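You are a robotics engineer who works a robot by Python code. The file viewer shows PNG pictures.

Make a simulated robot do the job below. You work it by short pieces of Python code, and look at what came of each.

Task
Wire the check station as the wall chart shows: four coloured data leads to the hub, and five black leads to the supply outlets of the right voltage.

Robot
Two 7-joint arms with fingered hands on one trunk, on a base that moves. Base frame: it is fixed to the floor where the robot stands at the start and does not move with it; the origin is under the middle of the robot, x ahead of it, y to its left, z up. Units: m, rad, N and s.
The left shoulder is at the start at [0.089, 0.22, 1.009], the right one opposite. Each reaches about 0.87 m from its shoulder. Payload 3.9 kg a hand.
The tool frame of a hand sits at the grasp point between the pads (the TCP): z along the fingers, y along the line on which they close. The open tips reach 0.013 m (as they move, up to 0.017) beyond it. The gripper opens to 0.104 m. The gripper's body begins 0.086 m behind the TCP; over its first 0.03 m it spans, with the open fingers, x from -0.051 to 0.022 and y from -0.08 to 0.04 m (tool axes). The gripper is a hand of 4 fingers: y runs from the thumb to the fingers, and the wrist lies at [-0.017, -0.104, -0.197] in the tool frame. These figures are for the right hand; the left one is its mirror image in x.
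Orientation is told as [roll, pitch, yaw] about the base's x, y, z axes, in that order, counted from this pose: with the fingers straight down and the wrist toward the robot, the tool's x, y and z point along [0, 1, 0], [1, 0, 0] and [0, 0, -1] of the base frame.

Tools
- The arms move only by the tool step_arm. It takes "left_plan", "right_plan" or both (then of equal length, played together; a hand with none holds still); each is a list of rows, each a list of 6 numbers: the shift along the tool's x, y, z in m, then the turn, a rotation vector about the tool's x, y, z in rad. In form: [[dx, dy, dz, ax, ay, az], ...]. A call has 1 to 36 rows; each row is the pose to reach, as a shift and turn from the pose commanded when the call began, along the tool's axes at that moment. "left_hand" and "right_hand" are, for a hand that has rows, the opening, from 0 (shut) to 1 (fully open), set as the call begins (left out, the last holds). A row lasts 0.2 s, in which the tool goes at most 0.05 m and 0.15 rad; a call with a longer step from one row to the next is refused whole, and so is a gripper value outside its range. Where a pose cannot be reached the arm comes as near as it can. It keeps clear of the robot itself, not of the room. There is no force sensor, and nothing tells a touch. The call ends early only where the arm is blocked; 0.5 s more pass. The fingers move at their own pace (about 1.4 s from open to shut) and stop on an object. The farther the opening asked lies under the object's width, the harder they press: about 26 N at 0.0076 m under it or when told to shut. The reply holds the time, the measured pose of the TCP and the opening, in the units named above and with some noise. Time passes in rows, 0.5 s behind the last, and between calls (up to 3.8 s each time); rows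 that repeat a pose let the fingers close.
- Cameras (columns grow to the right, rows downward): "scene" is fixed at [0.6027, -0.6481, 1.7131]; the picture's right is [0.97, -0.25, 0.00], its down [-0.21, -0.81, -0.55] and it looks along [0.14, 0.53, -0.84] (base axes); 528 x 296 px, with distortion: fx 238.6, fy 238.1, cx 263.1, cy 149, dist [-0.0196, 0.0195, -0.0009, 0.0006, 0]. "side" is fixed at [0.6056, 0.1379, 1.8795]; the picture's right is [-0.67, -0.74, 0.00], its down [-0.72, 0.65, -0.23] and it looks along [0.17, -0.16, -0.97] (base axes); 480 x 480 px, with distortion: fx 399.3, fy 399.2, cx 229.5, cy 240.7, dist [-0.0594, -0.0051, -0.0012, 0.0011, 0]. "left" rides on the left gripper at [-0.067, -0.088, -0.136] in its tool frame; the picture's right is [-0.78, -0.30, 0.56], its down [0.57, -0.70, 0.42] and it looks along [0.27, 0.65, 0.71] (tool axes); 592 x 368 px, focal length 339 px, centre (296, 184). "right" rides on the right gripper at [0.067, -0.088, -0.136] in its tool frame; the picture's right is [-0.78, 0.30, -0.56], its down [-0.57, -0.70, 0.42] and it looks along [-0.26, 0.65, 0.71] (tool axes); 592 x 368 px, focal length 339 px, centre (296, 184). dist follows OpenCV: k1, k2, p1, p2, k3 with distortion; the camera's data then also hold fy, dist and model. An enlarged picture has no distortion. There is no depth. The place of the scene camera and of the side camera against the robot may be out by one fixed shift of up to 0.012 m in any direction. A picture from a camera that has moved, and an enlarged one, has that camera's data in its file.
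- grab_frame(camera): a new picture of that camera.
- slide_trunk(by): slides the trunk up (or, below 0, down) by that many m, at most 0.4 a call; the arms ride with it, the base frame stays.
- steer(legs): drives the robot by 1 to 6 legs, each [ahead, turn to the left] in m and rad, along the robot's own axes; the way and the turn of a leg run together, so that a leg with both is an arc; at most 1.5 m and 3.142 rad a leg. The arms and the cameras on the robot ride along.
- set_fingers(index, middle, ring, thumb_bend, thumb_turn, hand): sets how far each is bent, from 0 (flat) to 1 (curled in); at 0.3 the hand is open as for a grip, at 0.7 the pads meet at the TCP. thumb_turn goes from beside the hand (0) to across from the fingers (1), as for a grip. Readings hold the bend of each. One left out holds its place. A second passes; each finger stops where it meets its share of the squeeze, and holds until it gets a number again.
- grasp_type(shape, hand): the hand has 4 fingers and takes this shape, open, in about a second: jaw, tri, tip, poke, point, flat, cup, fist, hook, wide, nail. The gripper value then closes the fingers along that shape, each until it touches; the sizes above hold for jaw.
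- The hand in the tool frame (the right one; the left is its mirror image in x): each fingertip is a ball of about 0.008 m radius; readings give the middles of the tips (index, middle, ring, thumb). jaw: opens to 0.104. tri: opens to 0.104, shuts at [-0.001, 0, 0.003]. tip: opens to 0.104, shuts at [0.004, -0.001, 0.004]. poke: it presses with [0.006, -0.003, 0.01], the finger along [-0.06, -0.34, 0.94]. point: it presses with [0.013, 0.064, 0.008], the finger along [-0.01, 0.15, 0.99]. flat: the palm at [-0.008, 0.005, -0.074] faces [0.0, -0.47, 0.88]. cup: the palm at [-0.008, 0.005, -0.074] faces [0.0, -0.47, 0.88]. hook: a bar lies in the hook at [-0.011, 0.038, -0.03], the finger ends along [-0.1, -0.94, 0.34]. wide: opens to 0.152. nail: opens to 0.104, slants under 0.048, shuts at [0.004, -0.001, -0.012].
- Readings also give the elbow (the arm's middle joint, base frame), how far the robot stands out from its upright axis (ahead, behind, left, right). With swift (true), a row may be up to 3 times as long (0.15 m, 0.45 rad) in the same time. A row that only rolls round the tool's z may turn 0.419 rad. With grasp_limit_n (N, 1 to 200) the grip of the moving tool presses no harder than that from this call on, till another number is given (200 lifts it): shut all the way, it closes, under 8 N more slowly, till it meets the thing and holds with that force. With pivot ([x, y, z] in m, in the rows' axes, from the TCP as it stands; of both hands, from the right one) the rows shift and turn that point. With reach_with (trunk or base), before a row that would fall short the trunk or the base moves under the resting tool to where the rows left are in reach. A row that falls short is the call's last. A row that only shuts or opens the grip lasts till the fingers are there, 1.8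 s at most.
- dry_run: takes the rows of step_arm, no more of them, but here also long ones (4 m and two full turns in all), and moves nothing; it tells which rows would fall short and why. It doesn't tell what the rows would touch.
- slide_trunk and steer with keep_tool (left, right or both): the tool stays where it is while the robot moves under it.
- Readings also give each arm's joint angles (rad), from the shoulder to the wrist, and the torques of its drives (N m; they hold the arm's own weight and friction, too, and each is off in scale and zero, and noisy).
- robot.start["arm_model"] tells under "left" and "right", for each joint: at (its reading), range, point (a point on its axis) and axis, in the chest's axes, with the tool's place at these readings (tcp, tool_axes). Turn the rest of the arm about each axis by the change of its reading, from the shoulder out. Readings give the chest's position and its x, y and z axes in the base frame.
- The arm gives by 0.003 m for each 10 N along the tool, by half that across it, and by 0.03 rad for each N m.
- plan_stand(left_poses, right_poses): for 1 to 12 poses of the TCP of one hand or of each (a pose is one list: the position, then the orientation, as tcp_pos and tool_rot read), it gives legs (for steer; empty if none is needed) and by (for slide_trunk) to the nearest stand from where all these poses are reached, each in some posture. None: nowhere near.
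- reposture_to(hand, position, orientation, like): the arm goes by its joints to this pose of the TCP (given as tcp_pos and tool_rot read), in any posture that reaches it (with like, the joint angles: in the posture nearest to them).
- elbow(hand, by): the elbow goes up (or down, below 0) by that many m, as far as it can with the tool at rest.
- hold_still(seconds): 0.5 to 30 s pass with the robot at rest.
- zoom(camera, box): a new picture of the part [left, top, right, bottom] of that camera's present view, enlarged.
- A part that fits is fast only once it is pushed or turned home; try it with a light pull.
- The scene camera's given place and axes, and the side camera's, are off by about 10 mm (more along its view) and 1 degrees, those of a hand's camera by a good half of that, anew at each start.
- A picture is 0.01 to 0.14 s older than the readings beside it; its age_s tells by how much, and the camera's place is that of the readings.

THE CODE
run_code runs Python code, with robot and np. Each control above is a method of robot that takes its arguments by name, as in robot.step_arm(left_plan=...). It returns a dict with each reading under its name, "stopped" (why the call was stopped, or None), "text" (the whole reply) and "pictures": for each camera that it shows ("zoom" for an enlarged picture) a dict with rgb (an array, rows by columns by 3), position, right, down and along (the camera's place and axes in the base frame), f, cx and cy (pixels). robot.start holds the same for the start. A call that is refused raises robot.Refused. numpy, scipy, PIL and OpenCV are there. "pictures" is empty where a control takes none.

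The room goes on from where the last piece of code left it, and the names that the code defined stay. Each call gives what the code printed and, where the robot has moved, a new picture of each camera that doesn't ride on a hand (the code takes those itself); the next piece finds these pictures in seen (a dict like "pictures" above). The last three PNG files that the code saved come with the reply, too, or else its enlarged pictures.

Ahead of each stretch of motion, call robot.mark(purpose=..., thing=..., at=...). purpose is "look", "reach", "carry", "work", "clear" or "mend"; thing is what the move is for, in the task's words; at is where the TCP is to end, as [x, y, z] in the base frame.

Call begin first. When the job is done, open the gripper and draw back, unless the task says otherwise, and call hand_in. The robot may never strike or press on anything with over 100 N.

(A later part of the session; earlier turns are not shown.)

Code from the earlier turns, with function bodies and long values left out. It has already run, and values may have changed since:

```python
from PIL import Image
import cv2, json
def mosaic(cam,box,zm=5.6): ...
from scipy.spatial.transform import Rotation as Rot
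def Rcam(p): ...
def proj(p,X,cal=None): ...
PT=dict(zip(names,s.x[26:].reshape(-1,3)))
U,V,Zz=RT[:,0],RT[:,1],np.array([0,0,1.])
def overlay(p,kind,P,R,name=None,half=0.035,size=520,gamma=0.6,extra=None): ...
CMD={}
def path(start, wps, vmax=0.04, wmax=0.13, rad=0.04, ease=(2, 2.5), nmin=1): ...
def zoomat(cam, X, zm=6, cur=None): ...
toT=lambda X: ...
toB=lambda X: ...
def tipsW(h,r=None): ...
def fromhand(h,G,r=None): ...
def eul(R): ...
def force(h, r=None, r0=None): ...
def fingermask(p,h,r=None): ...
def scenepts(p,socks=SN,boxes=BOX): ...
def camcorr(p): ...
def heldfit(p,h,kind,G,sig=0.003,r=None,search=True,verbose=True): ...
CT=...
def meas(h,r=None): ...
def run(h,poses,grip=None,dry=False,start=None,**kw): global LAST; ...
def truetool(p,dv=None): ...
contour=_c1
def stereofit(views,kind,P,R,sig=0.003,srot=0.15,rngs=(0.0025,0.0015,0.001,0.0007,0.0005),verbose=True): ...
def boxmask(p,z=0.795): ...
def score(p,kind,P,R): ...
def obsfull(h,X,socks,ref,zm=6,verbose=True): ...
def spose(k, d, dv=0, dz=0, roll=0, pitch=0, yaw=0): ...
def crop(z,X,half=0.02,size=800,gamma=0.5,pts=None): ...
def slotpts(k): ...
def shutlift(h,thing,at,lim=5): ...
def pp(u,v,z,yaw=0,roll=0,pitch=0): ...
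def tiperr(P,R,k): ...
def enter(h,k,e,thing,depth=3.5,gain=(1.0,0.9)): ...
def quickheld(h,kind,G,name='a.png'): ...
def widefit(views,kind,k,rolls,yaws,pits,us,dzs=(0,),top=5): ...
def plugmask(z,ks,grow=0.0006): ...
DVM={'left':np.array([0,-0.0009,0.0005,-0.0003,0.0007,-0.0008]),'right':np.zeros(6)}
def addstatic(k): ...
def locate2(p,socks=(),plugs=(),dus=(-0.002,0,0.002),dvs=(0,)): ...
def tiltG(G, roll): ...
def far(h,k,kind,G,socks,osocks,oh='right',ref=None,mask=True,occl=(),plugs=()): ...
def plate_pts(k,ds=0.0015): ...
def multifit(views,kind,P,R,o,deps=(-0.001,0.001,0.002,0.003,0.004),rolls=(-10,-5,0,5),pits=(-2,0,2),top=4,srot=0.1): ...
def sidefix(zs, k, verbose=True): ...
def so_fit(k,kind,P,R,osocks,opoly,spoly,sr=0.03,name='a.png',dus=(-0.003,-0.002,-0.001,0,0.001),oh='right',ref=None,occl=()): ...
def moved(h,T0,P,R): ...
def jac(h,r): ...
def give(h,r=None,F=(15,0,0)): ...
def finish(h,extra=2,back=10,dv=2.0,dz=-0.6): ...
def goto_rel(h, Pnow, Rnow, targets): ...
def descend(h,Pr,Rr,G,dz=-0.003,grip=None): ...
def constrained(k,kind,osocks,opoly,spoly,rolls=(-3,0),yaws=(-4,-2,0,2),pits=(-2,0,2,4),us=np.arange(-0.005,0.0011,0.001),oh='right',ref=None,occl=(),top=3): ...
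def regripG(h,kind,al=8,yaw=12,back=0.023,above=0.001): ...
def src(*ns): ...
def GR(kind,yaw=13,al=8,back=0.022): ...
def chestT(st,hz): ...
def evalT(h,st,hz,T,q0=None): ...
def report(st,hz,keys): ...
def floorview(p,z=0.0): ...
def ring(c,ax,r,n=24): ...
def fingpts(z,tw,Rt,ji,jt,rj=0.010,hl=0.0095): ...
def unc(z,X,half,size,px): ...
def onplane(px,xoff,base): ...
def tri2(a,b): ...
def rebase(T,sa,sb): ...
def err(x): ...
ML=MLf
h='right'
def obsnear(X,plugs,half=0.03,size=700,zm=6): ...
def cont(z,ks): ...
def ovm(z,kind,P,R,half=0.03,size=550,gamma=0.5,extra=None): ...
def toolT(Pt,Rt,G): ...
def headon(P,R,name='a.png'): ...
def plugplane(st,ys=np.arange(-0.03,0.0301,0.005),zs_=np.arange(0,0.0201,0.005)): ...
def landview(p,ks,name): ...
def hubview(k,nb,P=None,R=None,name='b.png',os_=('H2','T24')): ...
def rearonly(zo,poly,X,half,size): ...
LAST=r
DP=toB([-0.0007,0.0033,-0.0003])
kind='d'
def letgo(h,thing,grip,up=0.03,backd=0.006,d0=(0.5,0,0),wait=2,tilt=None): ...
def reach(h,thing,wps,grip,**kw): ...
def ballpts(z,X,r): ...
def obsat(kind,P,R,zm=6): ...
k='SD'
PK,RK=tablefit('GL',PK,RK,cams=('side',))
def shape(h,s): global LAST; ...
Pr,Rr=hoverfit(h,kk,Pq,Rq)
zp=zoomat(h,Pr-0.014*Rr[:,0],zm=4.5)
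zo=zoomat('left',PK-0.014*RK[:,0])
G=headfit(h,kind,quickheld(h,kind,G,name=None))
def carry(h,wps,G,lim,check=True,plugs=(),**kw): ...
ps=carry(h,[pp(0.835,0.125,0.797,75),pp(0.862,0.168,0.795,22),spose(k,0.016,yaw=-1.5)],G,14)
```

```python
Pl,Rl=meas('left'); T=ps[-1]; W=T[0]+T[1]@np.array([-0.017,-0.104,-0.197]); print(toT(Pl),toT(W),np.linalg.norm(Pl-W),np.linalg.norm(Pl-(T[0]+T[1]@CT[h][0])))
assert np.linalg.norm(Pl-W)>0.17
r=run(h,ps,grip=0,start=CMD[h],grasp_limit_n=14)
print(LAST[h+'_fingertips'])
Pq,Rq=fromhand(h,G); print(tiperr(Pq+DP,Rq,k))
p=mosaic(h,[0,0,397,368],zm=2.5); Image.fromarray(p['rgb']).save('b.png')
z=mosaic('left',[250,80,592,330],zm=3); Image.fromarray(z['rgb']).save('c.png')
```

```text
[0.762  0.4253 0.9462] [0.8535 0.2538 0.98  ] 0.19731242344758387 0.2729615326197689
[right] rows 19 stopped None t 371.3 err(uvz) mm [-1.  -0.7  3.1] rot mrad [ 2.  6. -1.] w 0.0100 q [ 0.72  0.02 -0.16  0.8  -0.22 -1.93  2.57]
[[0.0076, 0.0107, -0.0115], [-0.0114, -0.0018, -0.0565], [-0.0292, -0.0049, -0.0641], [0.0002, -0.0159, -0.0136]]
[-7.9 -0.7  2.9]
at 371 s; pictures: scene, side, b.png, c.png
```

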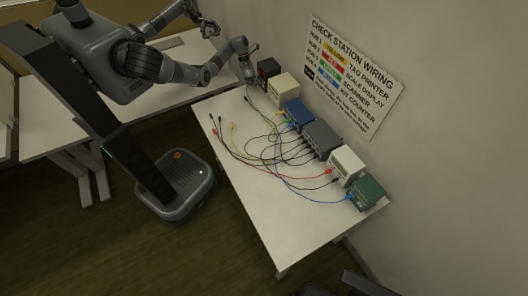

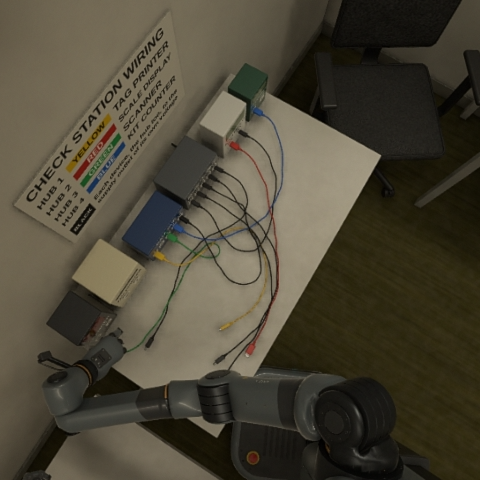

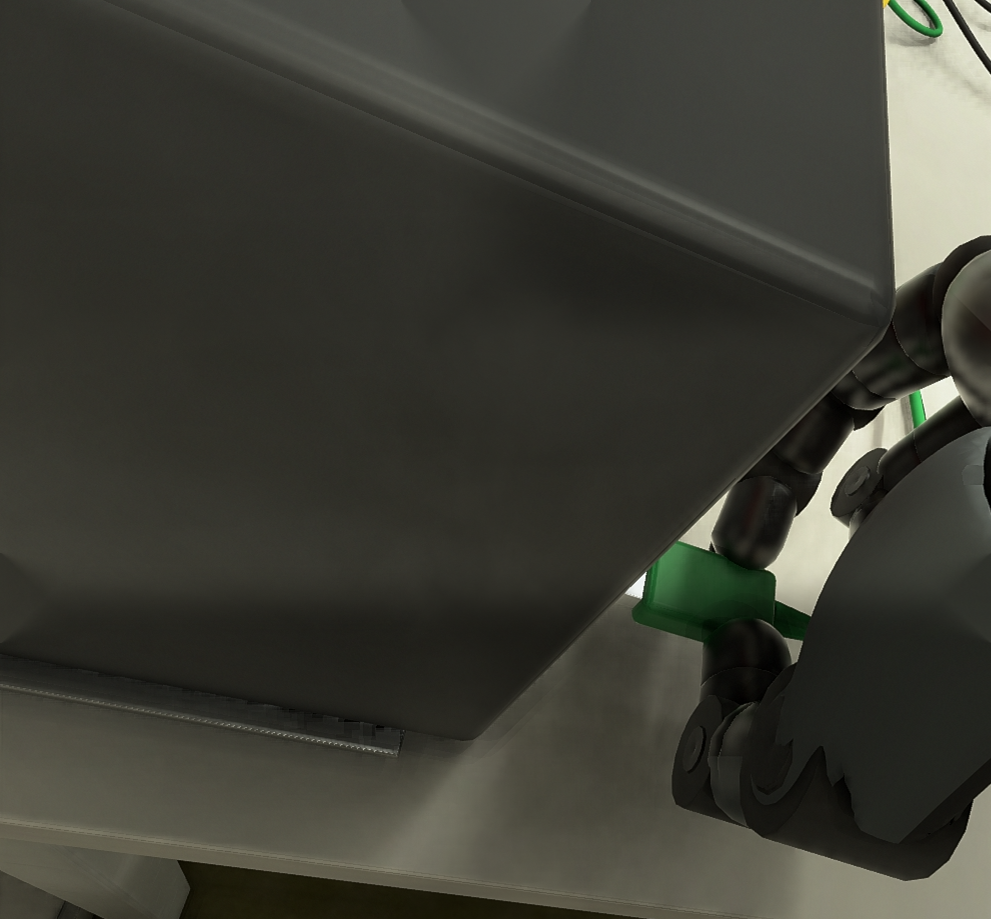

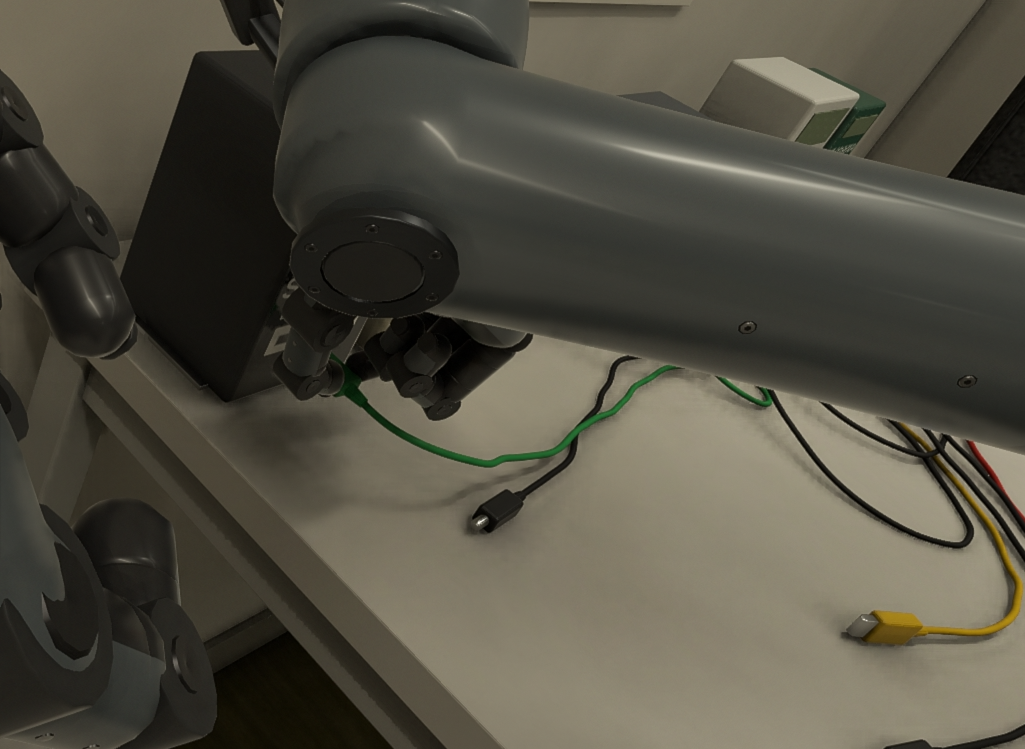

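```python
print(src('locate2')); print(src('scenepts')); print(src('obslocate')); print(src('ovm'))
X=PT[k]-0.015*U
zs=[zoomat(c,X) for c in('side','scene','left')]; zs[2]['dv']=ML['dv'].copy()
Image.fromarray(np.hstack([crop(z,X,0.04,520,gamma=0.5,pts=np.vstack([contour(z,kind,Pq+DP,Rq)[0][::2,4:6],proj(z,slotpts(k))])) for z in zs])).save('a.png')
fingermask(p,h); locate2(p,[],[]); landview(p,[],'b.png')
```

```text
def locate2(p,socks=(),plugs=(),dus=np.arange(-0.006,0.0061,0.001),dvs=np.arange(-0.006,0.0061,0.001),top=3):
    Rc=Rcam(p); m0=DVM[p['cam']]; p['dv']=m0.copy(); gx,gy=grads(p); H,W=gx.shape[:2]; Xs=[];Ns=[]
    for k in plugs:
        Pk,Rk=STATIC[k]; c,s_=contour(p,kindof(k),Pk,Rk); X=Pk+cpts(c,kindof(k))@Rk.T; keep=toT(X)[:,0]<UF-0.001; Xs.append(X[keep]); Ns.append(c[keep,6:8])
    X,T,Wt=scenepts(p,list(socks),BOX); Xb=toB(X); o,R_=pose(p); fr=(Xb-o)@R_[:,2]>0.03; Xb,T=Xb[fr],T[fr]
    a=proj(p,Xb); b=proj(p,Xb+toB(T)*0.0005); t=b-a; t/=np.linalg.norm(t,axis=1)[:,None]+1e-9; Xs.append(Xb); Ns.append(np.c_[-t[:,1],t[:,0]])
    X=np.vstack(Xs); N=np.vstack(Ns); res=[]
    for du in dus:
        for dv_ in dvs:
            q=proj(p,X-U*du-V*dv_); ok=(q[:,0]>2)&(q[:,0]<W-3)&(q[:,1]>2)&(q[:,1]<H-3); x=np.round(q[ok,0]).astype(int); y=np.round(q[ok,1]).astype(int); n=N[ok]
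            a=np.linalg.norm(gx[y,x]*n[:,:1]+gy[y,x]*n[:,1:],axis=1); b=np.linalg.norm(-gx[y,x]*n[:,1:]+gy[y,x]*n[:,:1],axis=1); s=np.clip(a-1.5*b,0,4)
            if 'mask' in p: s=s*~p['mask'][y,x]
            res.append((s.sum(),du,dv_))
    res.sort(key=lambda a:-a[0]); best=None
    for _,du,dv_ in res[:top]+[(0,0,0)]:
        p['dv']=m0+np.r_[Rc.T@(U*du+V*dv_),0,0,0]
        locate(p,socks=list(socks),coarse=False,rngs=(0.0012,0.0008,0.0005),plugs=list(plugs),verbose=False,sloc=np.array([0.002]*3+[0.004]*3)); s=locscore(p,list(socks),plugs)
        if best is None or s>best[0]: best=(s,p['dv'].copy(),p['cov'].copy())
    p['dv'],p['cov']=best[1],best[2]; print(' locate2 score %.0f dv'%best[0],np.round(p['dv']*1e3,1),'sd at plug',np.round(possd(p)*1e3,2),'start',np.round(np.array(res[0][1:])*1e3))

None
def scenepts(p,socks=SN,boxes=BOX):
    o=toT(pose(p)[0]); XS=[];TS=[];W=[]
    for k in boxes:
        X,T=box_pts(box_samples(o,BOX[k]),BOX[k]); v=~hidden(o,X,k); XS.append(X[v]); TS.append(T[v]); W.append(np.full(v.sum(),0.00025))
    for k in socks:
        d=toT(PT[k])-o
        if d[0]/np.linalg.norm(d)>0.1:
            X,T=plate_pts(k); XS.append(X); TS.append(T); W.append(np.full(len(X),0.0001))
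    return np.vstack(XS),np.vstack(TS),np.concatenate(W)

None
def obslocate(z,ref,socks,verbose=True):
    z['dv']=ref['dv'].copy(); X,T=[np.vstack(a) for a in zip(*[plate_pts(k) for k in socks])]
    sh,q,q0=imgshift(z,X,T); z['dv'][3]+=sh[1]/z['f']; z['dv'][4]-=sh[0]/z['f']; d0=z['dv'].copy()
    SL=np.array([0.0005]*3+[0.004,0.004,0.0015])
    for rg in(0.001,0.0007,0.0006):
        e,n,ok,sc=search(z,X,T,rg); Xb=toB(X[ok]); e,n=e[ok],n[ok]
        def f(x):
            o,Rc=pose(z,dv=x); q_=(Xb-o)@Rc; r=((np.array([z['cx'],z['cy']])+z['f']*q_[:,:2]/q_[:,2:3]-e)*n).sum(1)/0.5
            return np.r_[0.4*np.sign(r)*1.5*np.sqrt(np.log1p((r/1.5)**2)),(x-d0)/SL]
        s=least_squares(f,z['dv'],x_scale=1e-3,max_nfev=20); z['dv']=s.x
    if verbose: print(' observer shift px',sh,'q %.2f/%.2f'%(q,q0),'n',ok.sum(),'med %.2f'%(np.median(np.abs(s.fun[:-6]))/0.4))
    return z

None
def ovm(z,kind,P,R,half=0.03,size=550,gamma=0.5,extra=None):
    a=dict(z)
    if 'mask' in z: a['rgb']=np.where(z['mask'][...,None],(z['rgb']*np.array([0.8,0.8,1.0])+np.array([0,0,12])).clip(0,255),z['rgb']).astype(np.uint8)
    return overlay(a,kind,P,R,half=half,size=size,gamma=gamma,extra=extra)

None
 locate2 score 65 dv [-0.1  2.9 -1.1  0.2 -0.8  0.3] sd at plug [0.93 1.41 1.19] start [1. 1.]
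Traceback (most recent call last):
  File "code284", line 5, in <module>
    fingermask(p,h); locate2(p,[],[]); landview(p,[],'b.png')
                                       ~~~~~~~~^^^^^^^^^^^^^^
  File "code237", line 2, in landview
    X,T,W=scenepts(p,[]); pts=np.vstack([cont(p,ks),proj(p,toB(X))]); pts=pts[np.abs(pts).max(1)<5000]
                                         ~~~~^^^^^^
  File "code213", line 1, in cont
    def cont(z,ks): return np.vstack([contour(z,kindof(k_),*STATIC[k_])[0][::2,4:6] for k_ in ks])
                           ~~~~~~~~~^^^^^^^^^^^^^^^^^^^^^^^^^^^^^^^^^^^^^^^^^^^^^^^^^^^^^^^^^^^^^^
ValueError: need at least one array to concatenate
at 371 s; pictures: a.png
```

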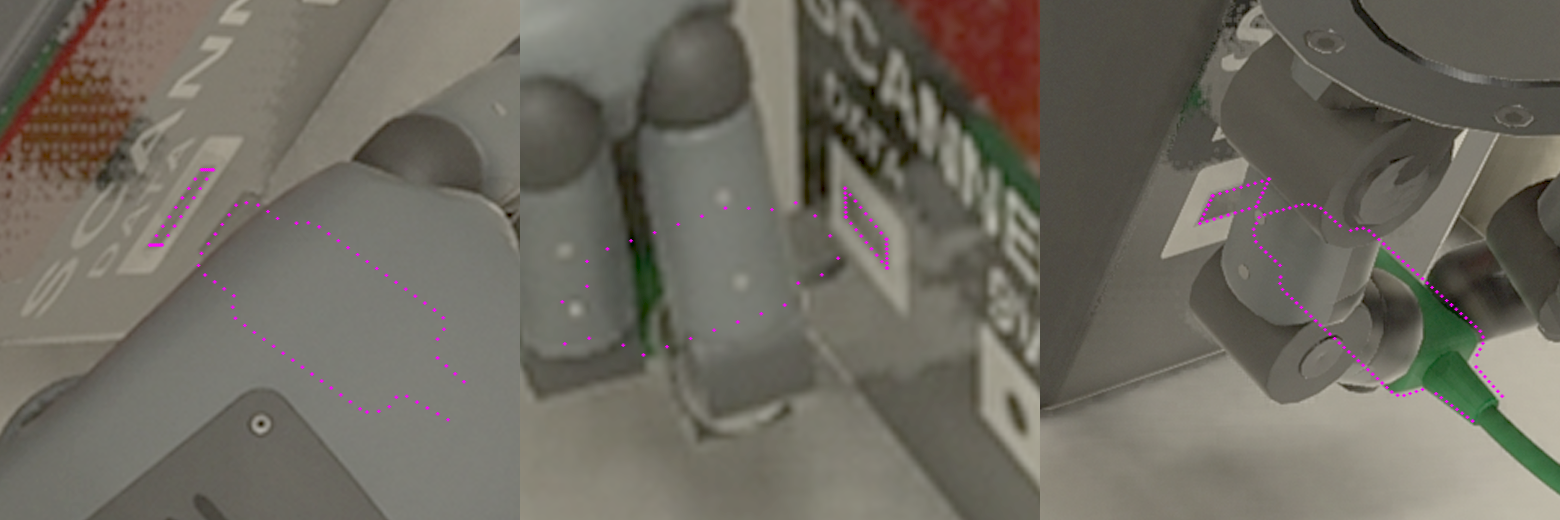

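```python
def landview(p,ks,name):
    X,T,W=scenepts(p,[]); pts=np.vstack(([cont(p,ks)] if len(ks) else [])+[proj(p,toB(X))]); pts=pts[np.abs(pts).max(1)<5000]
    I=((p['rgb']/255.)**0.6*255).astype(np.uint8).copy()
    for q in pts: cv2.circle(I,(int(q[0]*16),int(q[1]*16)),16,(255,0,255),-1,cv2.LINE_AA,4)
    Image.fromarray(I).save(name)
landview(p,[],'b.png'); dP=truetool(p)[0]-meas(h)[0]; print('dP',toT(dP))
zp=zoomat(h,Pq-0.012*Rq[:,0],zm=5); fingermask(zp,h); zp['dv']=p['dv']; boxmask(zp)
P1,R1,G1=heldfit(zp,h,kind,G,sig=0.001,search=False); print(tiperr(P1,R1,k))
Z0={'dv':np.zeros(6)}
zo=obsfull('left',X,['SD'],ML); handmask(zo,h,dP,0.001)
zc=obsfull('scene',X,['SD','S9'],Z0); zd=obsfull('side',X,['SD','S9'],Z0)
Image.fromarray(np.hstack([ovm(zp,kind,P1,R1,0.025,520)]+[crop(z,X,0.028,520,gamma=0.5,pts=np.vstack([contour(z,kind,P1,R1)[0][::2,4:6],proj(z,slotpts(k))])) for z in (zo,zc)])).save('a.png')
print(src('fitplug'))
```

```text
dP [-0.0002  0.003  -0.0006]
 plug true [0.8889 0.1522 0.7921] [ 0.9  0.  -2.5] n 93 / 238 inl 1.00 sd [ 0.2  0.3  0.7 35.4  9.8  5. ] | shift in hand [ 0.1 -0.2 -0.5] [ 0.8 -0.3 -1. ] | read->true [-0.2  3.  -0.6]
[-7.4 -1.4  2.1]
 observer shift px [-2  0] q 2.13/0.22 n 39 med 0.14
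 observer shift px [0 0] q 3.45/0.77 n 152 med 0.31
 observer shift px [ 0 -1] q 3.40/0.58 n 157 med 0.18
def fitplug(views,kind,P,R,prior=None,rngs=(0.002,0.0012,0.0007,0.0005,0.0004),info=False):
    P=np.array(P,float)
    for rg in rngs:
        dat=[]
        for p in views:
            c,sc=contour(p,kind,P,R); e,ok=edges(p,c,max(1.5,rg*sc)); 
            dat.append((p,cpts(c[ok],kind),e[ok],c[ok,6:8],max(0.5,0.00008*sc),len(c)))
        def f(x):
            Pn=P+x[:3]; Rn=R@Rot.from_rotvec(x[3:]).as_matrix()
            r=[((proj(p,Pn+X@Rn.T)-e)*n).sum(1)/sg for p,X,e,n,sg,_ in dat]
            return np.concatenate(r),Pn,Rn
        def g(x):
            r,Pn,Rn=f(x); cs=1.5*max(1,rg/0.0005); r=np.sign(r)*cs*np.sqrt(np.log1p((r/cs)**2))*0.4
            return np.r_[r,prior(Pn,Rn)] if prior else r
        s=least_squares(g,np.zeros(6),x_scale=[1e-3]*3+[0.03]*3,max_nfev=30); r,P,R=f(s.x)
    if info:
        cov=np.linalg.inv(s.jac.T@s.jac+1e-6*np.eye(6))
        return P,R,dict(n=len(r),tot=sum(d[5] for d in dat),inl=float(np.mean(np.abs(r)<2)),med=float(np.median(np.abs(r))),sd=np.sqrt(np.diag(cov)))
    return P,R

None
at 371 s; pictures: b.png, a.png
```

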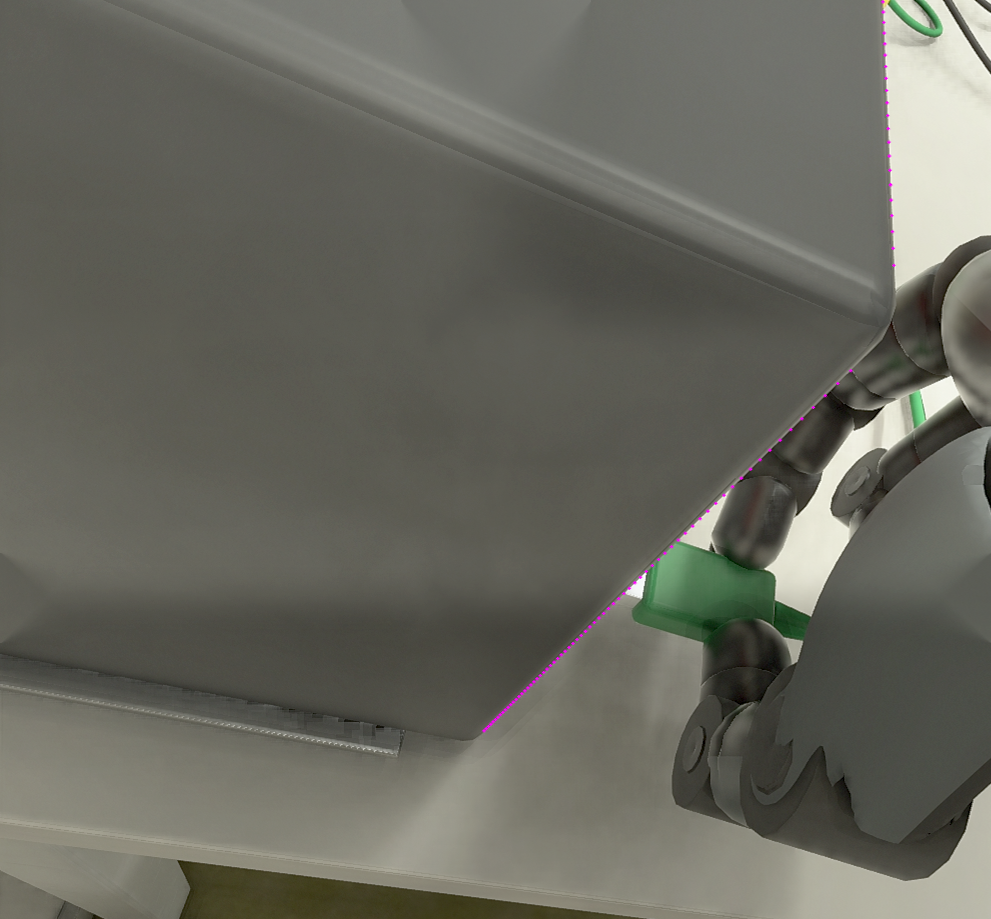

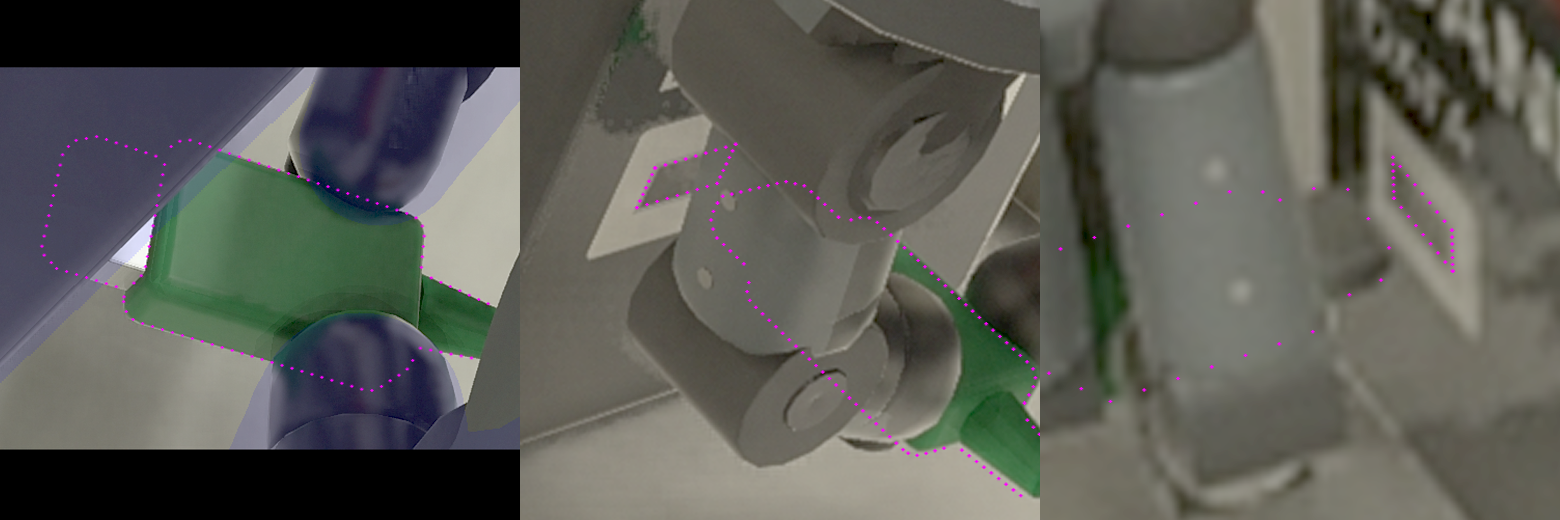

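```python
handmask(zc,h,dP,0.0)
Ps,Rs=stereofit([zp,zo,zc],kind,P1,R1,sig=0.001,srot=0.03,rngs=(0.001,0.0008,0.0006)); print(tiperr(Ps,Rs,k))
Pt,Rt=stereofit([zo,zc],kind,P1,R1,sig=0.0015,srot=0.008,rngs=(0.001,0.0008,0.0006)); print(tiperr(Pt,Rt,k))
Image.fromarray(np.hstack([ovm(z,kind,Ps,Rs,0.03,520) for z in (zp,zo,zc)])).save('a.png')
print(np.round((tipsW(h)[[0,3]]+dP-Ps)@Rs*1e3,1))
```

```text
stereo [0.8891 0.1525 0.7927] [ 2.8  0.5 -2.7] tip [0.8981 0.152  0.7926] n 173 inl 0.96 sd [ 0.1  0.1  0.2 13.3  5.7  3.7]
[-7.1 -1.1  2.7]
 stereo [0.889  0.1518 0.7921] [ 1.2  0.5 -2.3] tip [0.898  0.1514 0.792 ] n 94 inl 0.91 sd [0.2 0.3 0.2 7.5 5.5 6.4]
[-7.3 -1.8  2. ]
[[-21.7 -13.1   4.4]
 [-22.9  14.6   5.4]]
at 371 s; pictures: a.png
```

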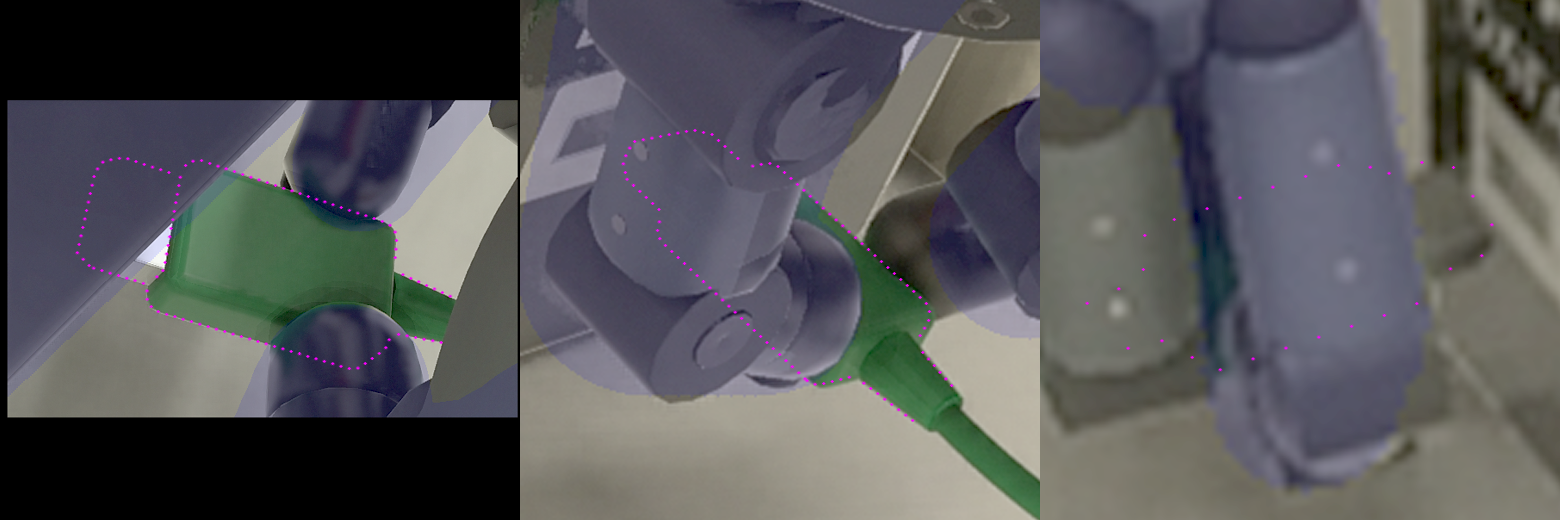

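```python
r0=LAST; M0=meas(h); Pe=(Ps+Pt)/2; Re=Rt
e=np.array([-7.2,-1.5,2.2]); r=enter(h,k,e,'green lead into the scanner data socket',depth=4.2)
print('F',force(h,r,r0)); M1=meas(h); Rd=M1[1]@M0[1].T; Pn=M1[0]+Rd@(Pe-M0[0]); Rn=Rd@Re; print('by readings',tiperr(Pn,Rn,k),eul(Rn))
def multi(h,k,kind,Pn,Rn,dP,osocks,occl=(),sig=0.001,srot=0.04,cams=('scene',),own=True,name='a.png',land=((),()),size=520):
    X=PT[k]-0.015*U; vs=[]
    p=mosaic(h,[0,0,397,368],zm=2.5); fingermask(p,h)
    Rc=Rcam(p); p['dv']=DVM[h].copy(); d0=truetool(p)[0]-meas(h)[0]; p['dv'][:3]+=Rc.T@(dP-d0)
    t,Rk=camcorr(p); zp=zoomat(h,Rk.T@(Pn-0.014*Rn[:,0]-t),zm=4.5); zp['dv']=p['dv']; fingermask(zp,h); boxmask(zp); plugmask(zp,occl)
    zo=obsfull('left',X,osocks[:1] if osocks[0]==k else osocks,ML,verbose=False); handmask(zo,h,dP,0.0005); plugmask(zo,occl)
    vs=[zp,zo]
    for c in cams: z=obsfull(c,X,osocks,{'dv':np.zeros(6)},verbose=False); handmask(z,h,dP,0.0); vs.append(z)
    g=np.arange(-0.003,0.0011,0.001); c=max((sum(score(z,kind,Pn+U*a,Rn@Rot.from_euler('z',y,degrees=True).as_matrix()) for z in vs),a,y) for a in g for y in(-4,-2,0,2,4))
    Ps,Rs=stereofit(vs,kind,Pn+U*c[1],Rn@Rot.from_euler('z',c[2],degrees=True).as_matrix(),sig=sig,srot=srot,rngs=(0.001,0.0008,0.0006,0.0005)); print(' TIP',tiperr(Ps,Rs,k),'tips in plug',np.round((tipsW(h)[[0,3]]+dP-Ps)@Rs*1e3,1).tolist())
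    Image.fromarray(np.hstack([overlay(z,kind,Ps,Rs,half=0.03,size=size,gamma=0.5,extra=slotpts(k)) for z in vs])).save(name); return Ps,Rs,vs
Ps,Rs,vs=multi(h,k,kind,Pn,Rn,dP,['SD','S9'])
```

```text
[right] rows 4 stopped None t 372.6 err(uvz) mm [-1.7 -0.8  3.3] rot mrad [-0.  6. -2.] w 0.0099 q [ 0.79  0.03 -0.16  0.69 -0.2  -1.89  2.58]
F [ 5.7 -0.1  0.3]
by readings [ 3.5 -0.   0.6] [ 1.1  0.5 -2.3]
 stereo [0.8968 0.1538 0.791 ] [-0.8  1.7 -3.1] tip [0.9057 0.1533 0.7907] n 55 inl 0.93 sd [ 0.2  0.2  0.4 27.6 13.3  7.5]
 TIP [0.5 0.1 0.8] tips in plug [[-18.6, -13.2, 3.2], [-20.0, 14.3, 5.8]]
at 373 s; pictures: scene, side, a.png
```

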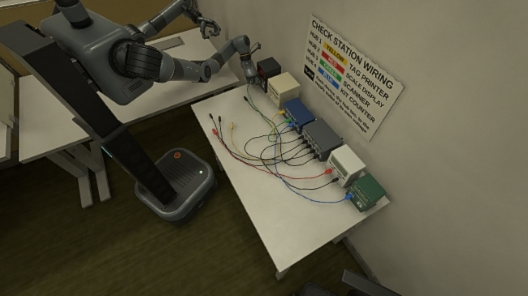

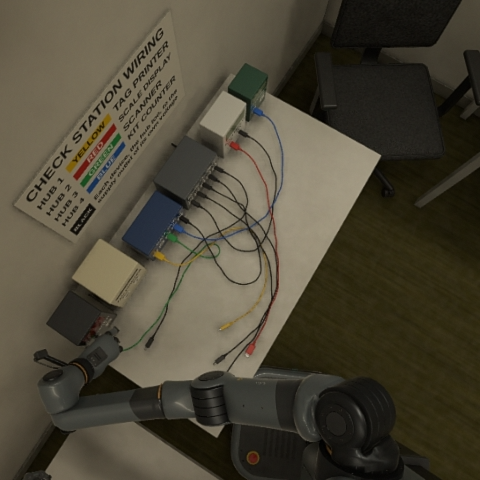

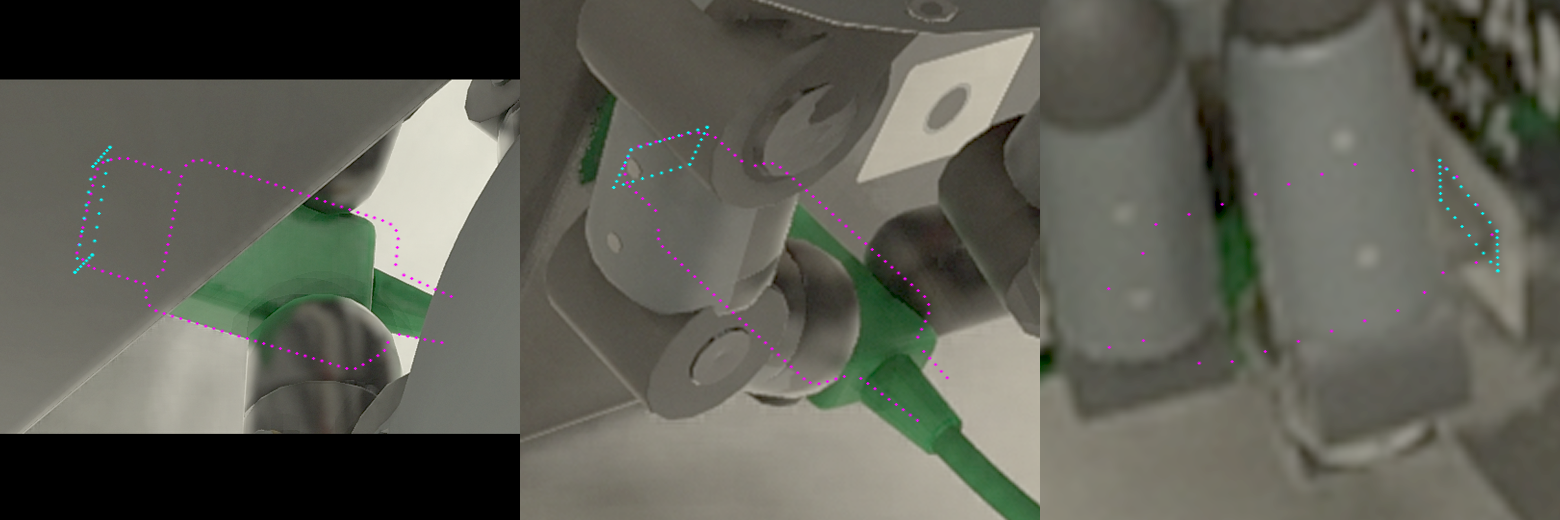

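```python
Ps,Rs,vs=multi(h,k,kind,Pn,Rn,dP,['S9'])
print(room(h,dP=dP))
```

```text
stereo [0.8993 0.1529 0.7892] [ 3.3  0.2 -3.1] tip [0.9083 0.1524 0.7892] n 123 inl 0.93 sd [ 0.1  0.2  0.3 17.6 10.2  8.1]
 TIP [ 3.  -0.8 -0.8] tips in plug [[-21.1, -12.0, 6.3], [-22.5, 15.6, 7.0]]
['S t0.8 14.1']
at 373 s; pictures: a.png
```

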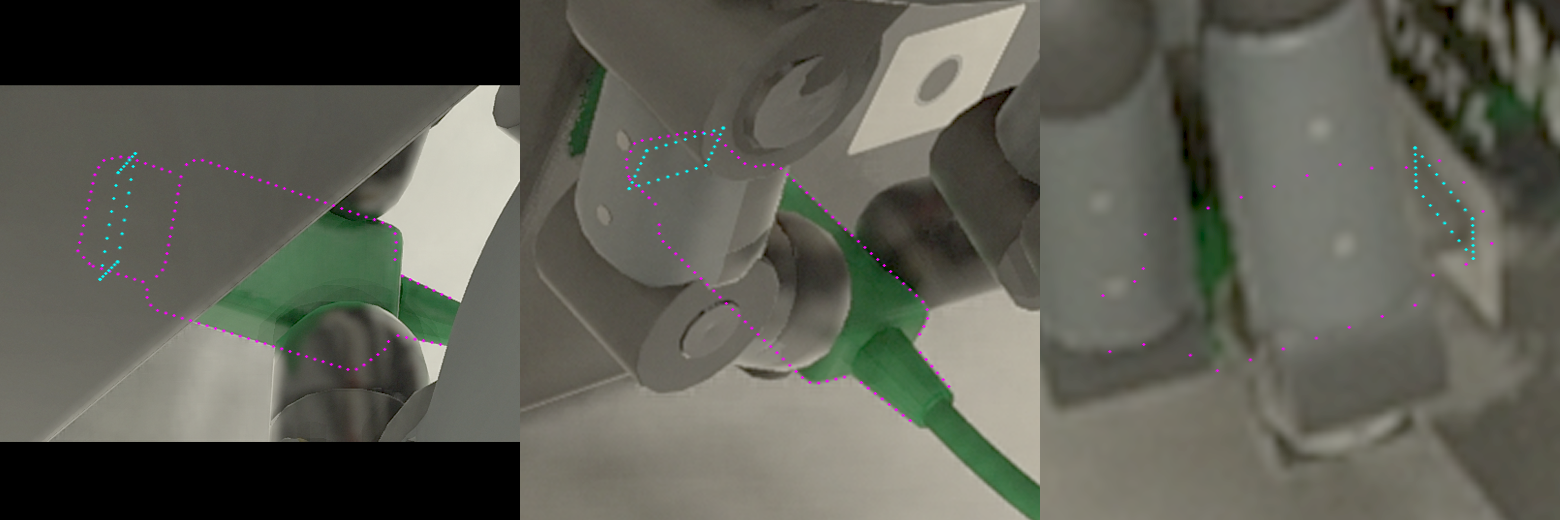

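```python
M0=meas(h); Pe,Re=Ps,Rs
r=press2(h,du=14,dv0=0.7,dv=2.2,dz0=0,dz=-2,yaw=-6,fs=(0.06,0.25,0.46,0.66,0.85,1))
Pn,Rn=spose(k,0.001,yaw=0)
Ps,Rs,vs=multi(h,k,kind,Pn,Rn,dP-0.0015*U,['S9'],sig=0.002)
print(room(h,dP=dP-0.0015*U))
```

```text
[right] rows 6 stopped None t 374.2 err(uvz) mm [-7.6 -1.1  1.1] rot mrad [ 0.  7. -4.] w 0.0079 q [ 0.96  0.03 -0.14  0.39 -0.1  -1.79  2.7 ]
 F [19.6  1.8 -0. ] tips [[0.8843 0.1392 0.791 ]
 [0.8831 0.1676 0.7921]] [0.0082, 0.0127, -0.0112] [-0.0036, -0.0132, -0.0126]
 stereo [0.9011 0.1522 0.7901] [ 0.1  1.1 -7. ] tip [0.91   0.1511 0.7899] n 34 inl 0.82 sd [ 0.2  0.4  0.2 25.7 11.7 13. ]
 TIP [ 4.7 -2.1 -0.1] tips in plug [[-17.2, -12.2, 0.0], [-21.8, 15.9, 1.0]]
['S t0.8 9.5']
at 374 s; pictures: scene, side, a.png
```

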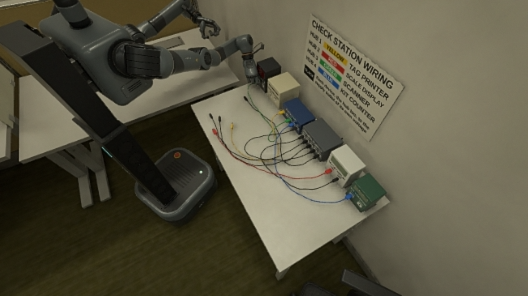

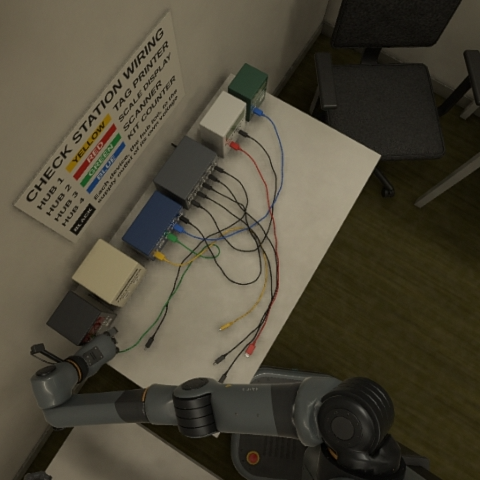

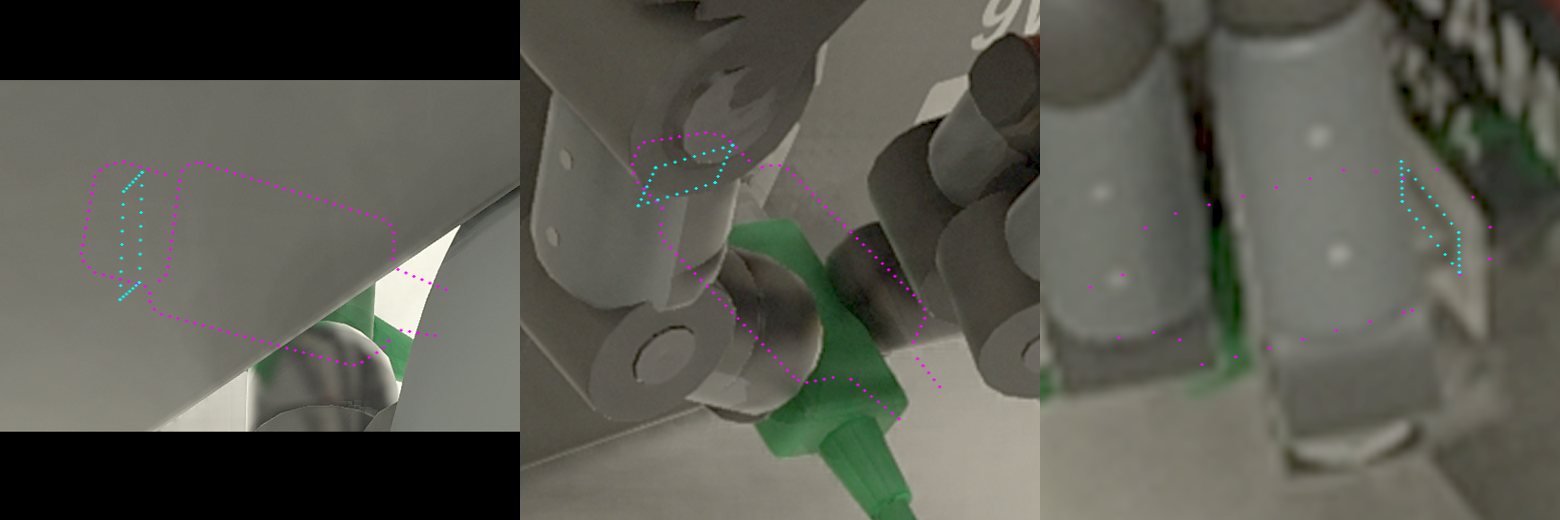

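```python
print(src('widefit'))
zo2=vs[1]; print(zo2['dv']-ML['dv'], zo['dv']-ML['dv'])
zo2['dv']=zo['dv'].copy(); zo2.pop('mask',None)
X_,T_,W_=scenepts(zo2,['S9','SD'])
I=((zo2['rgb']/255.)**0.5*255).astype(np.uint8).copy()
for q in proj(zo2,toB(X_)):
    if np.abs(q).max()<3000: cv2.circle(I,(int(q[0]*16),int(q[1]*16)),12,(255,0,255),-1,cv2.LINE_AA,4)
Image.fromarray(I).resize((1184,736),Image.LANCZOS).save('a.png')
```

```text
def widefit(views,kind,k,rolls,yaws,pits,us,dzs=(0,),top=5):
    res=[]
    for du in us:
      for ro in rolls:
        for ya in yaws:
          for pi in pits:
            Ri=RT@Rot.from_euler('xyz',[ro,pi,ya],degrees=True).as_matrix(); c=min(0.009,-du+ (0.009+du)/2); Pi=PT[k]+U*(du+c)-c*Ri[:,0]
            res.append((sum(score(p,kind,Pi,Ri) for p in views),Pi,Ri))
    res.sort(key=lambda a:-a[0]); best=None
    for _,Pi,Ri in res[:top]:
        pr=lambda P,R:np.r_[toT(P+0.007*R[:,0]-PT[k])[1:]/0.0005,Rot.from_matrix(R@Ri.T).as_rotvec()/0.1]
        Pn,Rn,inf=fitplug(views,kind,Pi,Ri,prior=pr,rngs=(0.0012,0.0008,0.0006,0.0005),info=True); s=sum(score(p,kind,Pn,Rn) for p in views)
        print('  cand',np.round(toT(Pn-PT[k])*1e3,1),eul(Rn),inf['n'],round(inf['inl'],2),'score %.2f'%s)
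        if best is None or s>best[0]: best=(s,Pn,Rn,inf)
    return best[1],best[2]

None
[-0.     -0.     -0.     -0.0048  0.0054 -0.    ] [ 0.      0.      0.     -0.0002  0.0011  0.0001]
at 374 s; pictures: a.png
```

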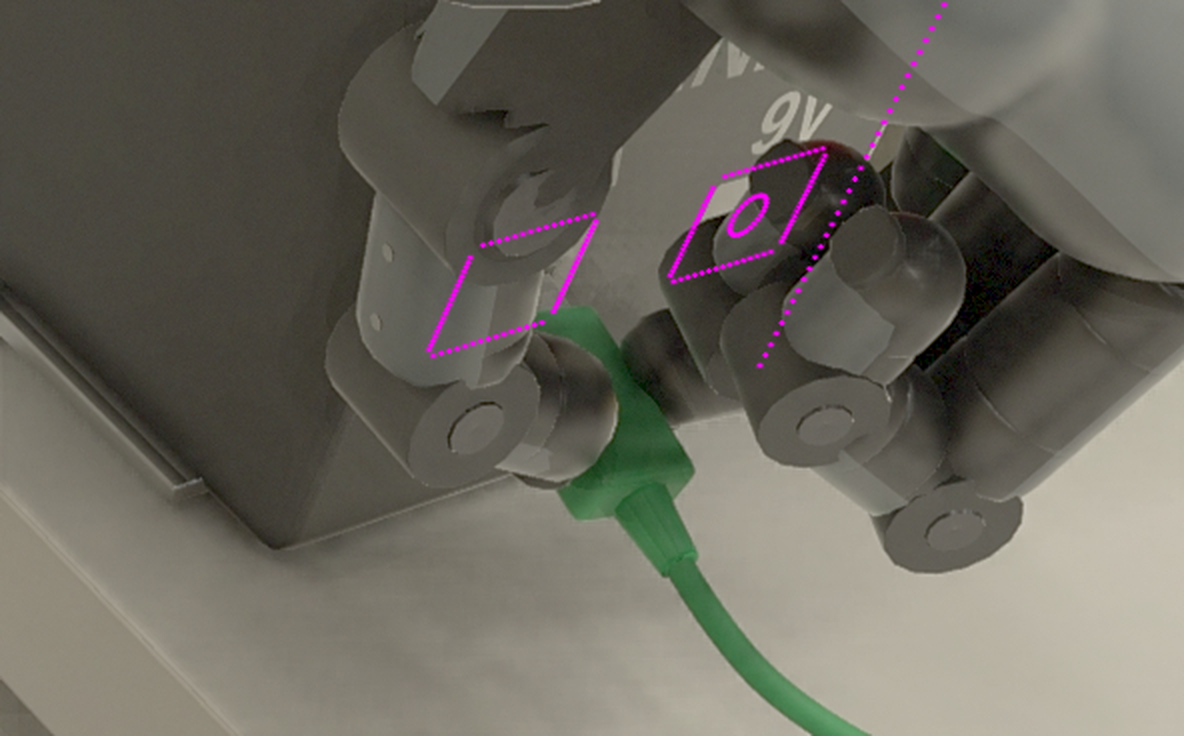

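```python
handmask(zo2,h,dP-0.002*U,-0.001)
zp2=vs[0]
Pn,Rn=widefit([zo2,zp2],kind,k,(-8,0,8),(-15,-10,-5,0,5),(-25,-20,-15,-10,-5),np.arange(-0.009,-0.003,0.001),top=6)
Image.fromarray(np.hstack([overlay(z,kind,Pn,Rn,half=0.03,size=650,gamma=0.5,extra=slotpts(k)) for z in (zp2,zo2)])).save('a.png')
print(tiperr(Pn,Rn,k),np.round((tipsW(h)[[0,3]]+dP-0.002*U-Pn)@Rn*1e3,1))
```

```text
cand [-4.4  0.7 -2.1] [  3.6 -14.7  -5.4] 85 0.98 score 2.27
  cand [-4.2  0.7 -2.1] [  2.6 -14.9  -5. ] 91 0.92 score 2.23
  cand [-4.4  0.6 -2.1] [  3.4 -14.8  -5.4] 97 0.97 score 2.26
  cand [-4.5  0.7 -2.1] [  3.3 -14.9  -5.2] 97 0.96 score 2.24
  cand [-4.3  0.7 -2.1] [  2.9 -14.8  -5.3] 90 0.96 score 2.27
  cand [-4.3  0.7 -2.1] [  2.9 -15.   -5. ] 90 0.96 score 2.25
[ 4.2 -0.1  0.2] [[-16.4 -13.    7.7]
 [-19.8  15.3   8. ]]
at 374 s; pictures: a.png
```

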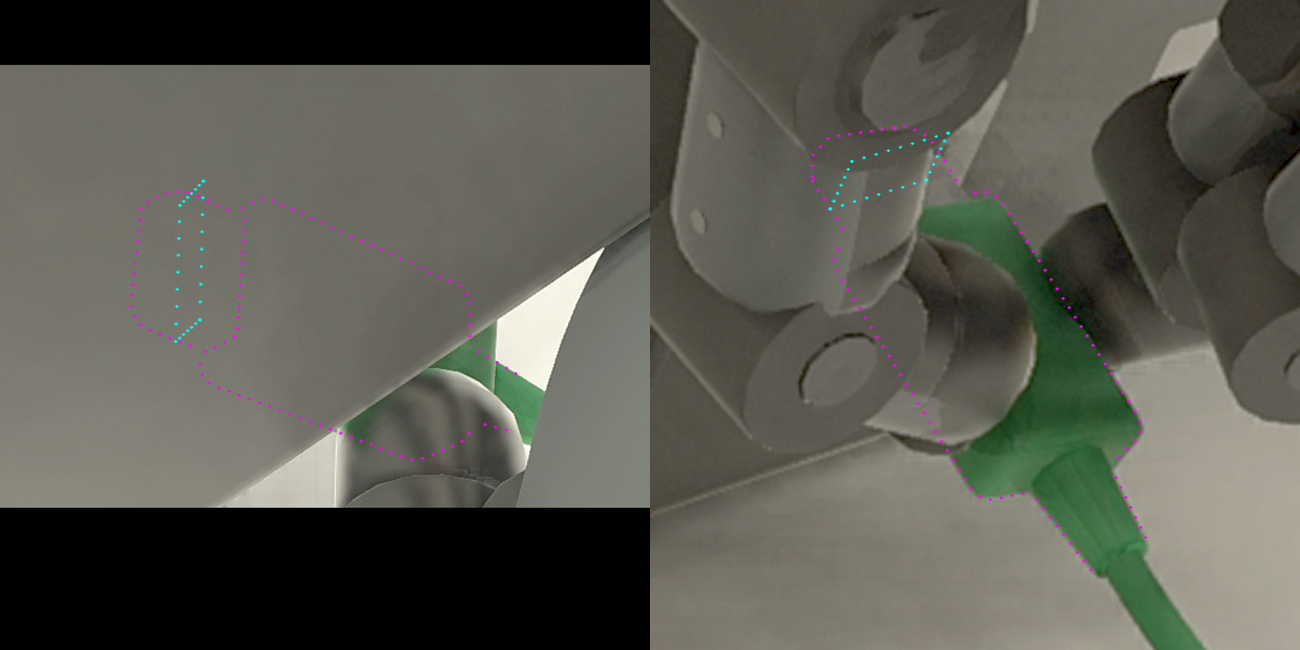

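```python
p=mosaic(h,[0,0,592,368],zm=2); fingermask(p,h); locate2(p,[],[],dus=np.arange(-0.005,0.0021,0.001),dvs=np.arange(-0.002,0.0021,0.001)); dQ=truetool(p)[0]-meas(h)[0]; print('dP',toT(dQ)); landview(p,[],'b.png')
t,Rk=camcorr(p); zp2=zoomat(h,Rk.T@(Pn-0.024*Rn[:,0]-t),zm=5); zp2['dv']=p['dv']; fingermask(zp2,h); boxmask(zp2)
zo3=zoomat('left',PT[k]-0.015*U); zo3['dv']=zo['dv'].copy(); handmask(zo3,h,dQ,-0.001)
Pn,Rn=widefit([zo3,zp2],kind,k,(-4,4),(-16,-12,-8,-4),(-18,-14,-10,-6),np.arange(-0.009,-0.003,0.001),top=6)
Image.fromarray(np.hstack([ovm(z,kind,Pn,Rn,half=0.03,size=650,gamma=0.5,extra=slotpts(k)) for z in (zp2,zo3)])).save('a.png')
print(tiperr(Pn,Rn,k),np.round((tipsW(h)[[0,3]]+dQ-Pn)@Rn*1e3,1), np.round(toT(tipsW(h)[[0,3]]+dQ-PT[k])*1e3,1))
```

```text
locate2 score 68 dv [ 0.4  3.1 -1.1 -2.5  1.4 -2.5] sd at plug [1.49 1.12 0.86] start [1. 1.]
dP [-0.0009  0.0036 -0.0004]
  cand [-5.4  1.4 -1.9] [  3.5 -11.4  -8.8] 109 0.99 score 2.60
  cand [-5.4  1.4 -1.9] [  3.5 -11.4  -8.9] 111 0.99 score 2.60
  cand [-5.4  1.4 -1.9] [  3.4 -11.3  -8.9] 112 0.99 score 2.62
  cand [-5.4  1.4 -1.9] [  3.4 -11.3  -8.9] 113 0.99 score 2.62
  cand [-5.4  1.4 -1.9] [  3.2 -11.4  -8.8] 107 0.98 score 2.61
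  cand [-5.3  1.4 -2. ] [  3.2 -11.2  -8.9] 115 0.98 score 2.62
[ 3.4  0.  -0.2] [[-13.7 -13.8   6.2]
 [-19.   14.2   6.7]] [[-21.9 -10.4   0.6]
 [-23.   18.1   1.7]]
at 374 s; pictures: b.png, a.png
```

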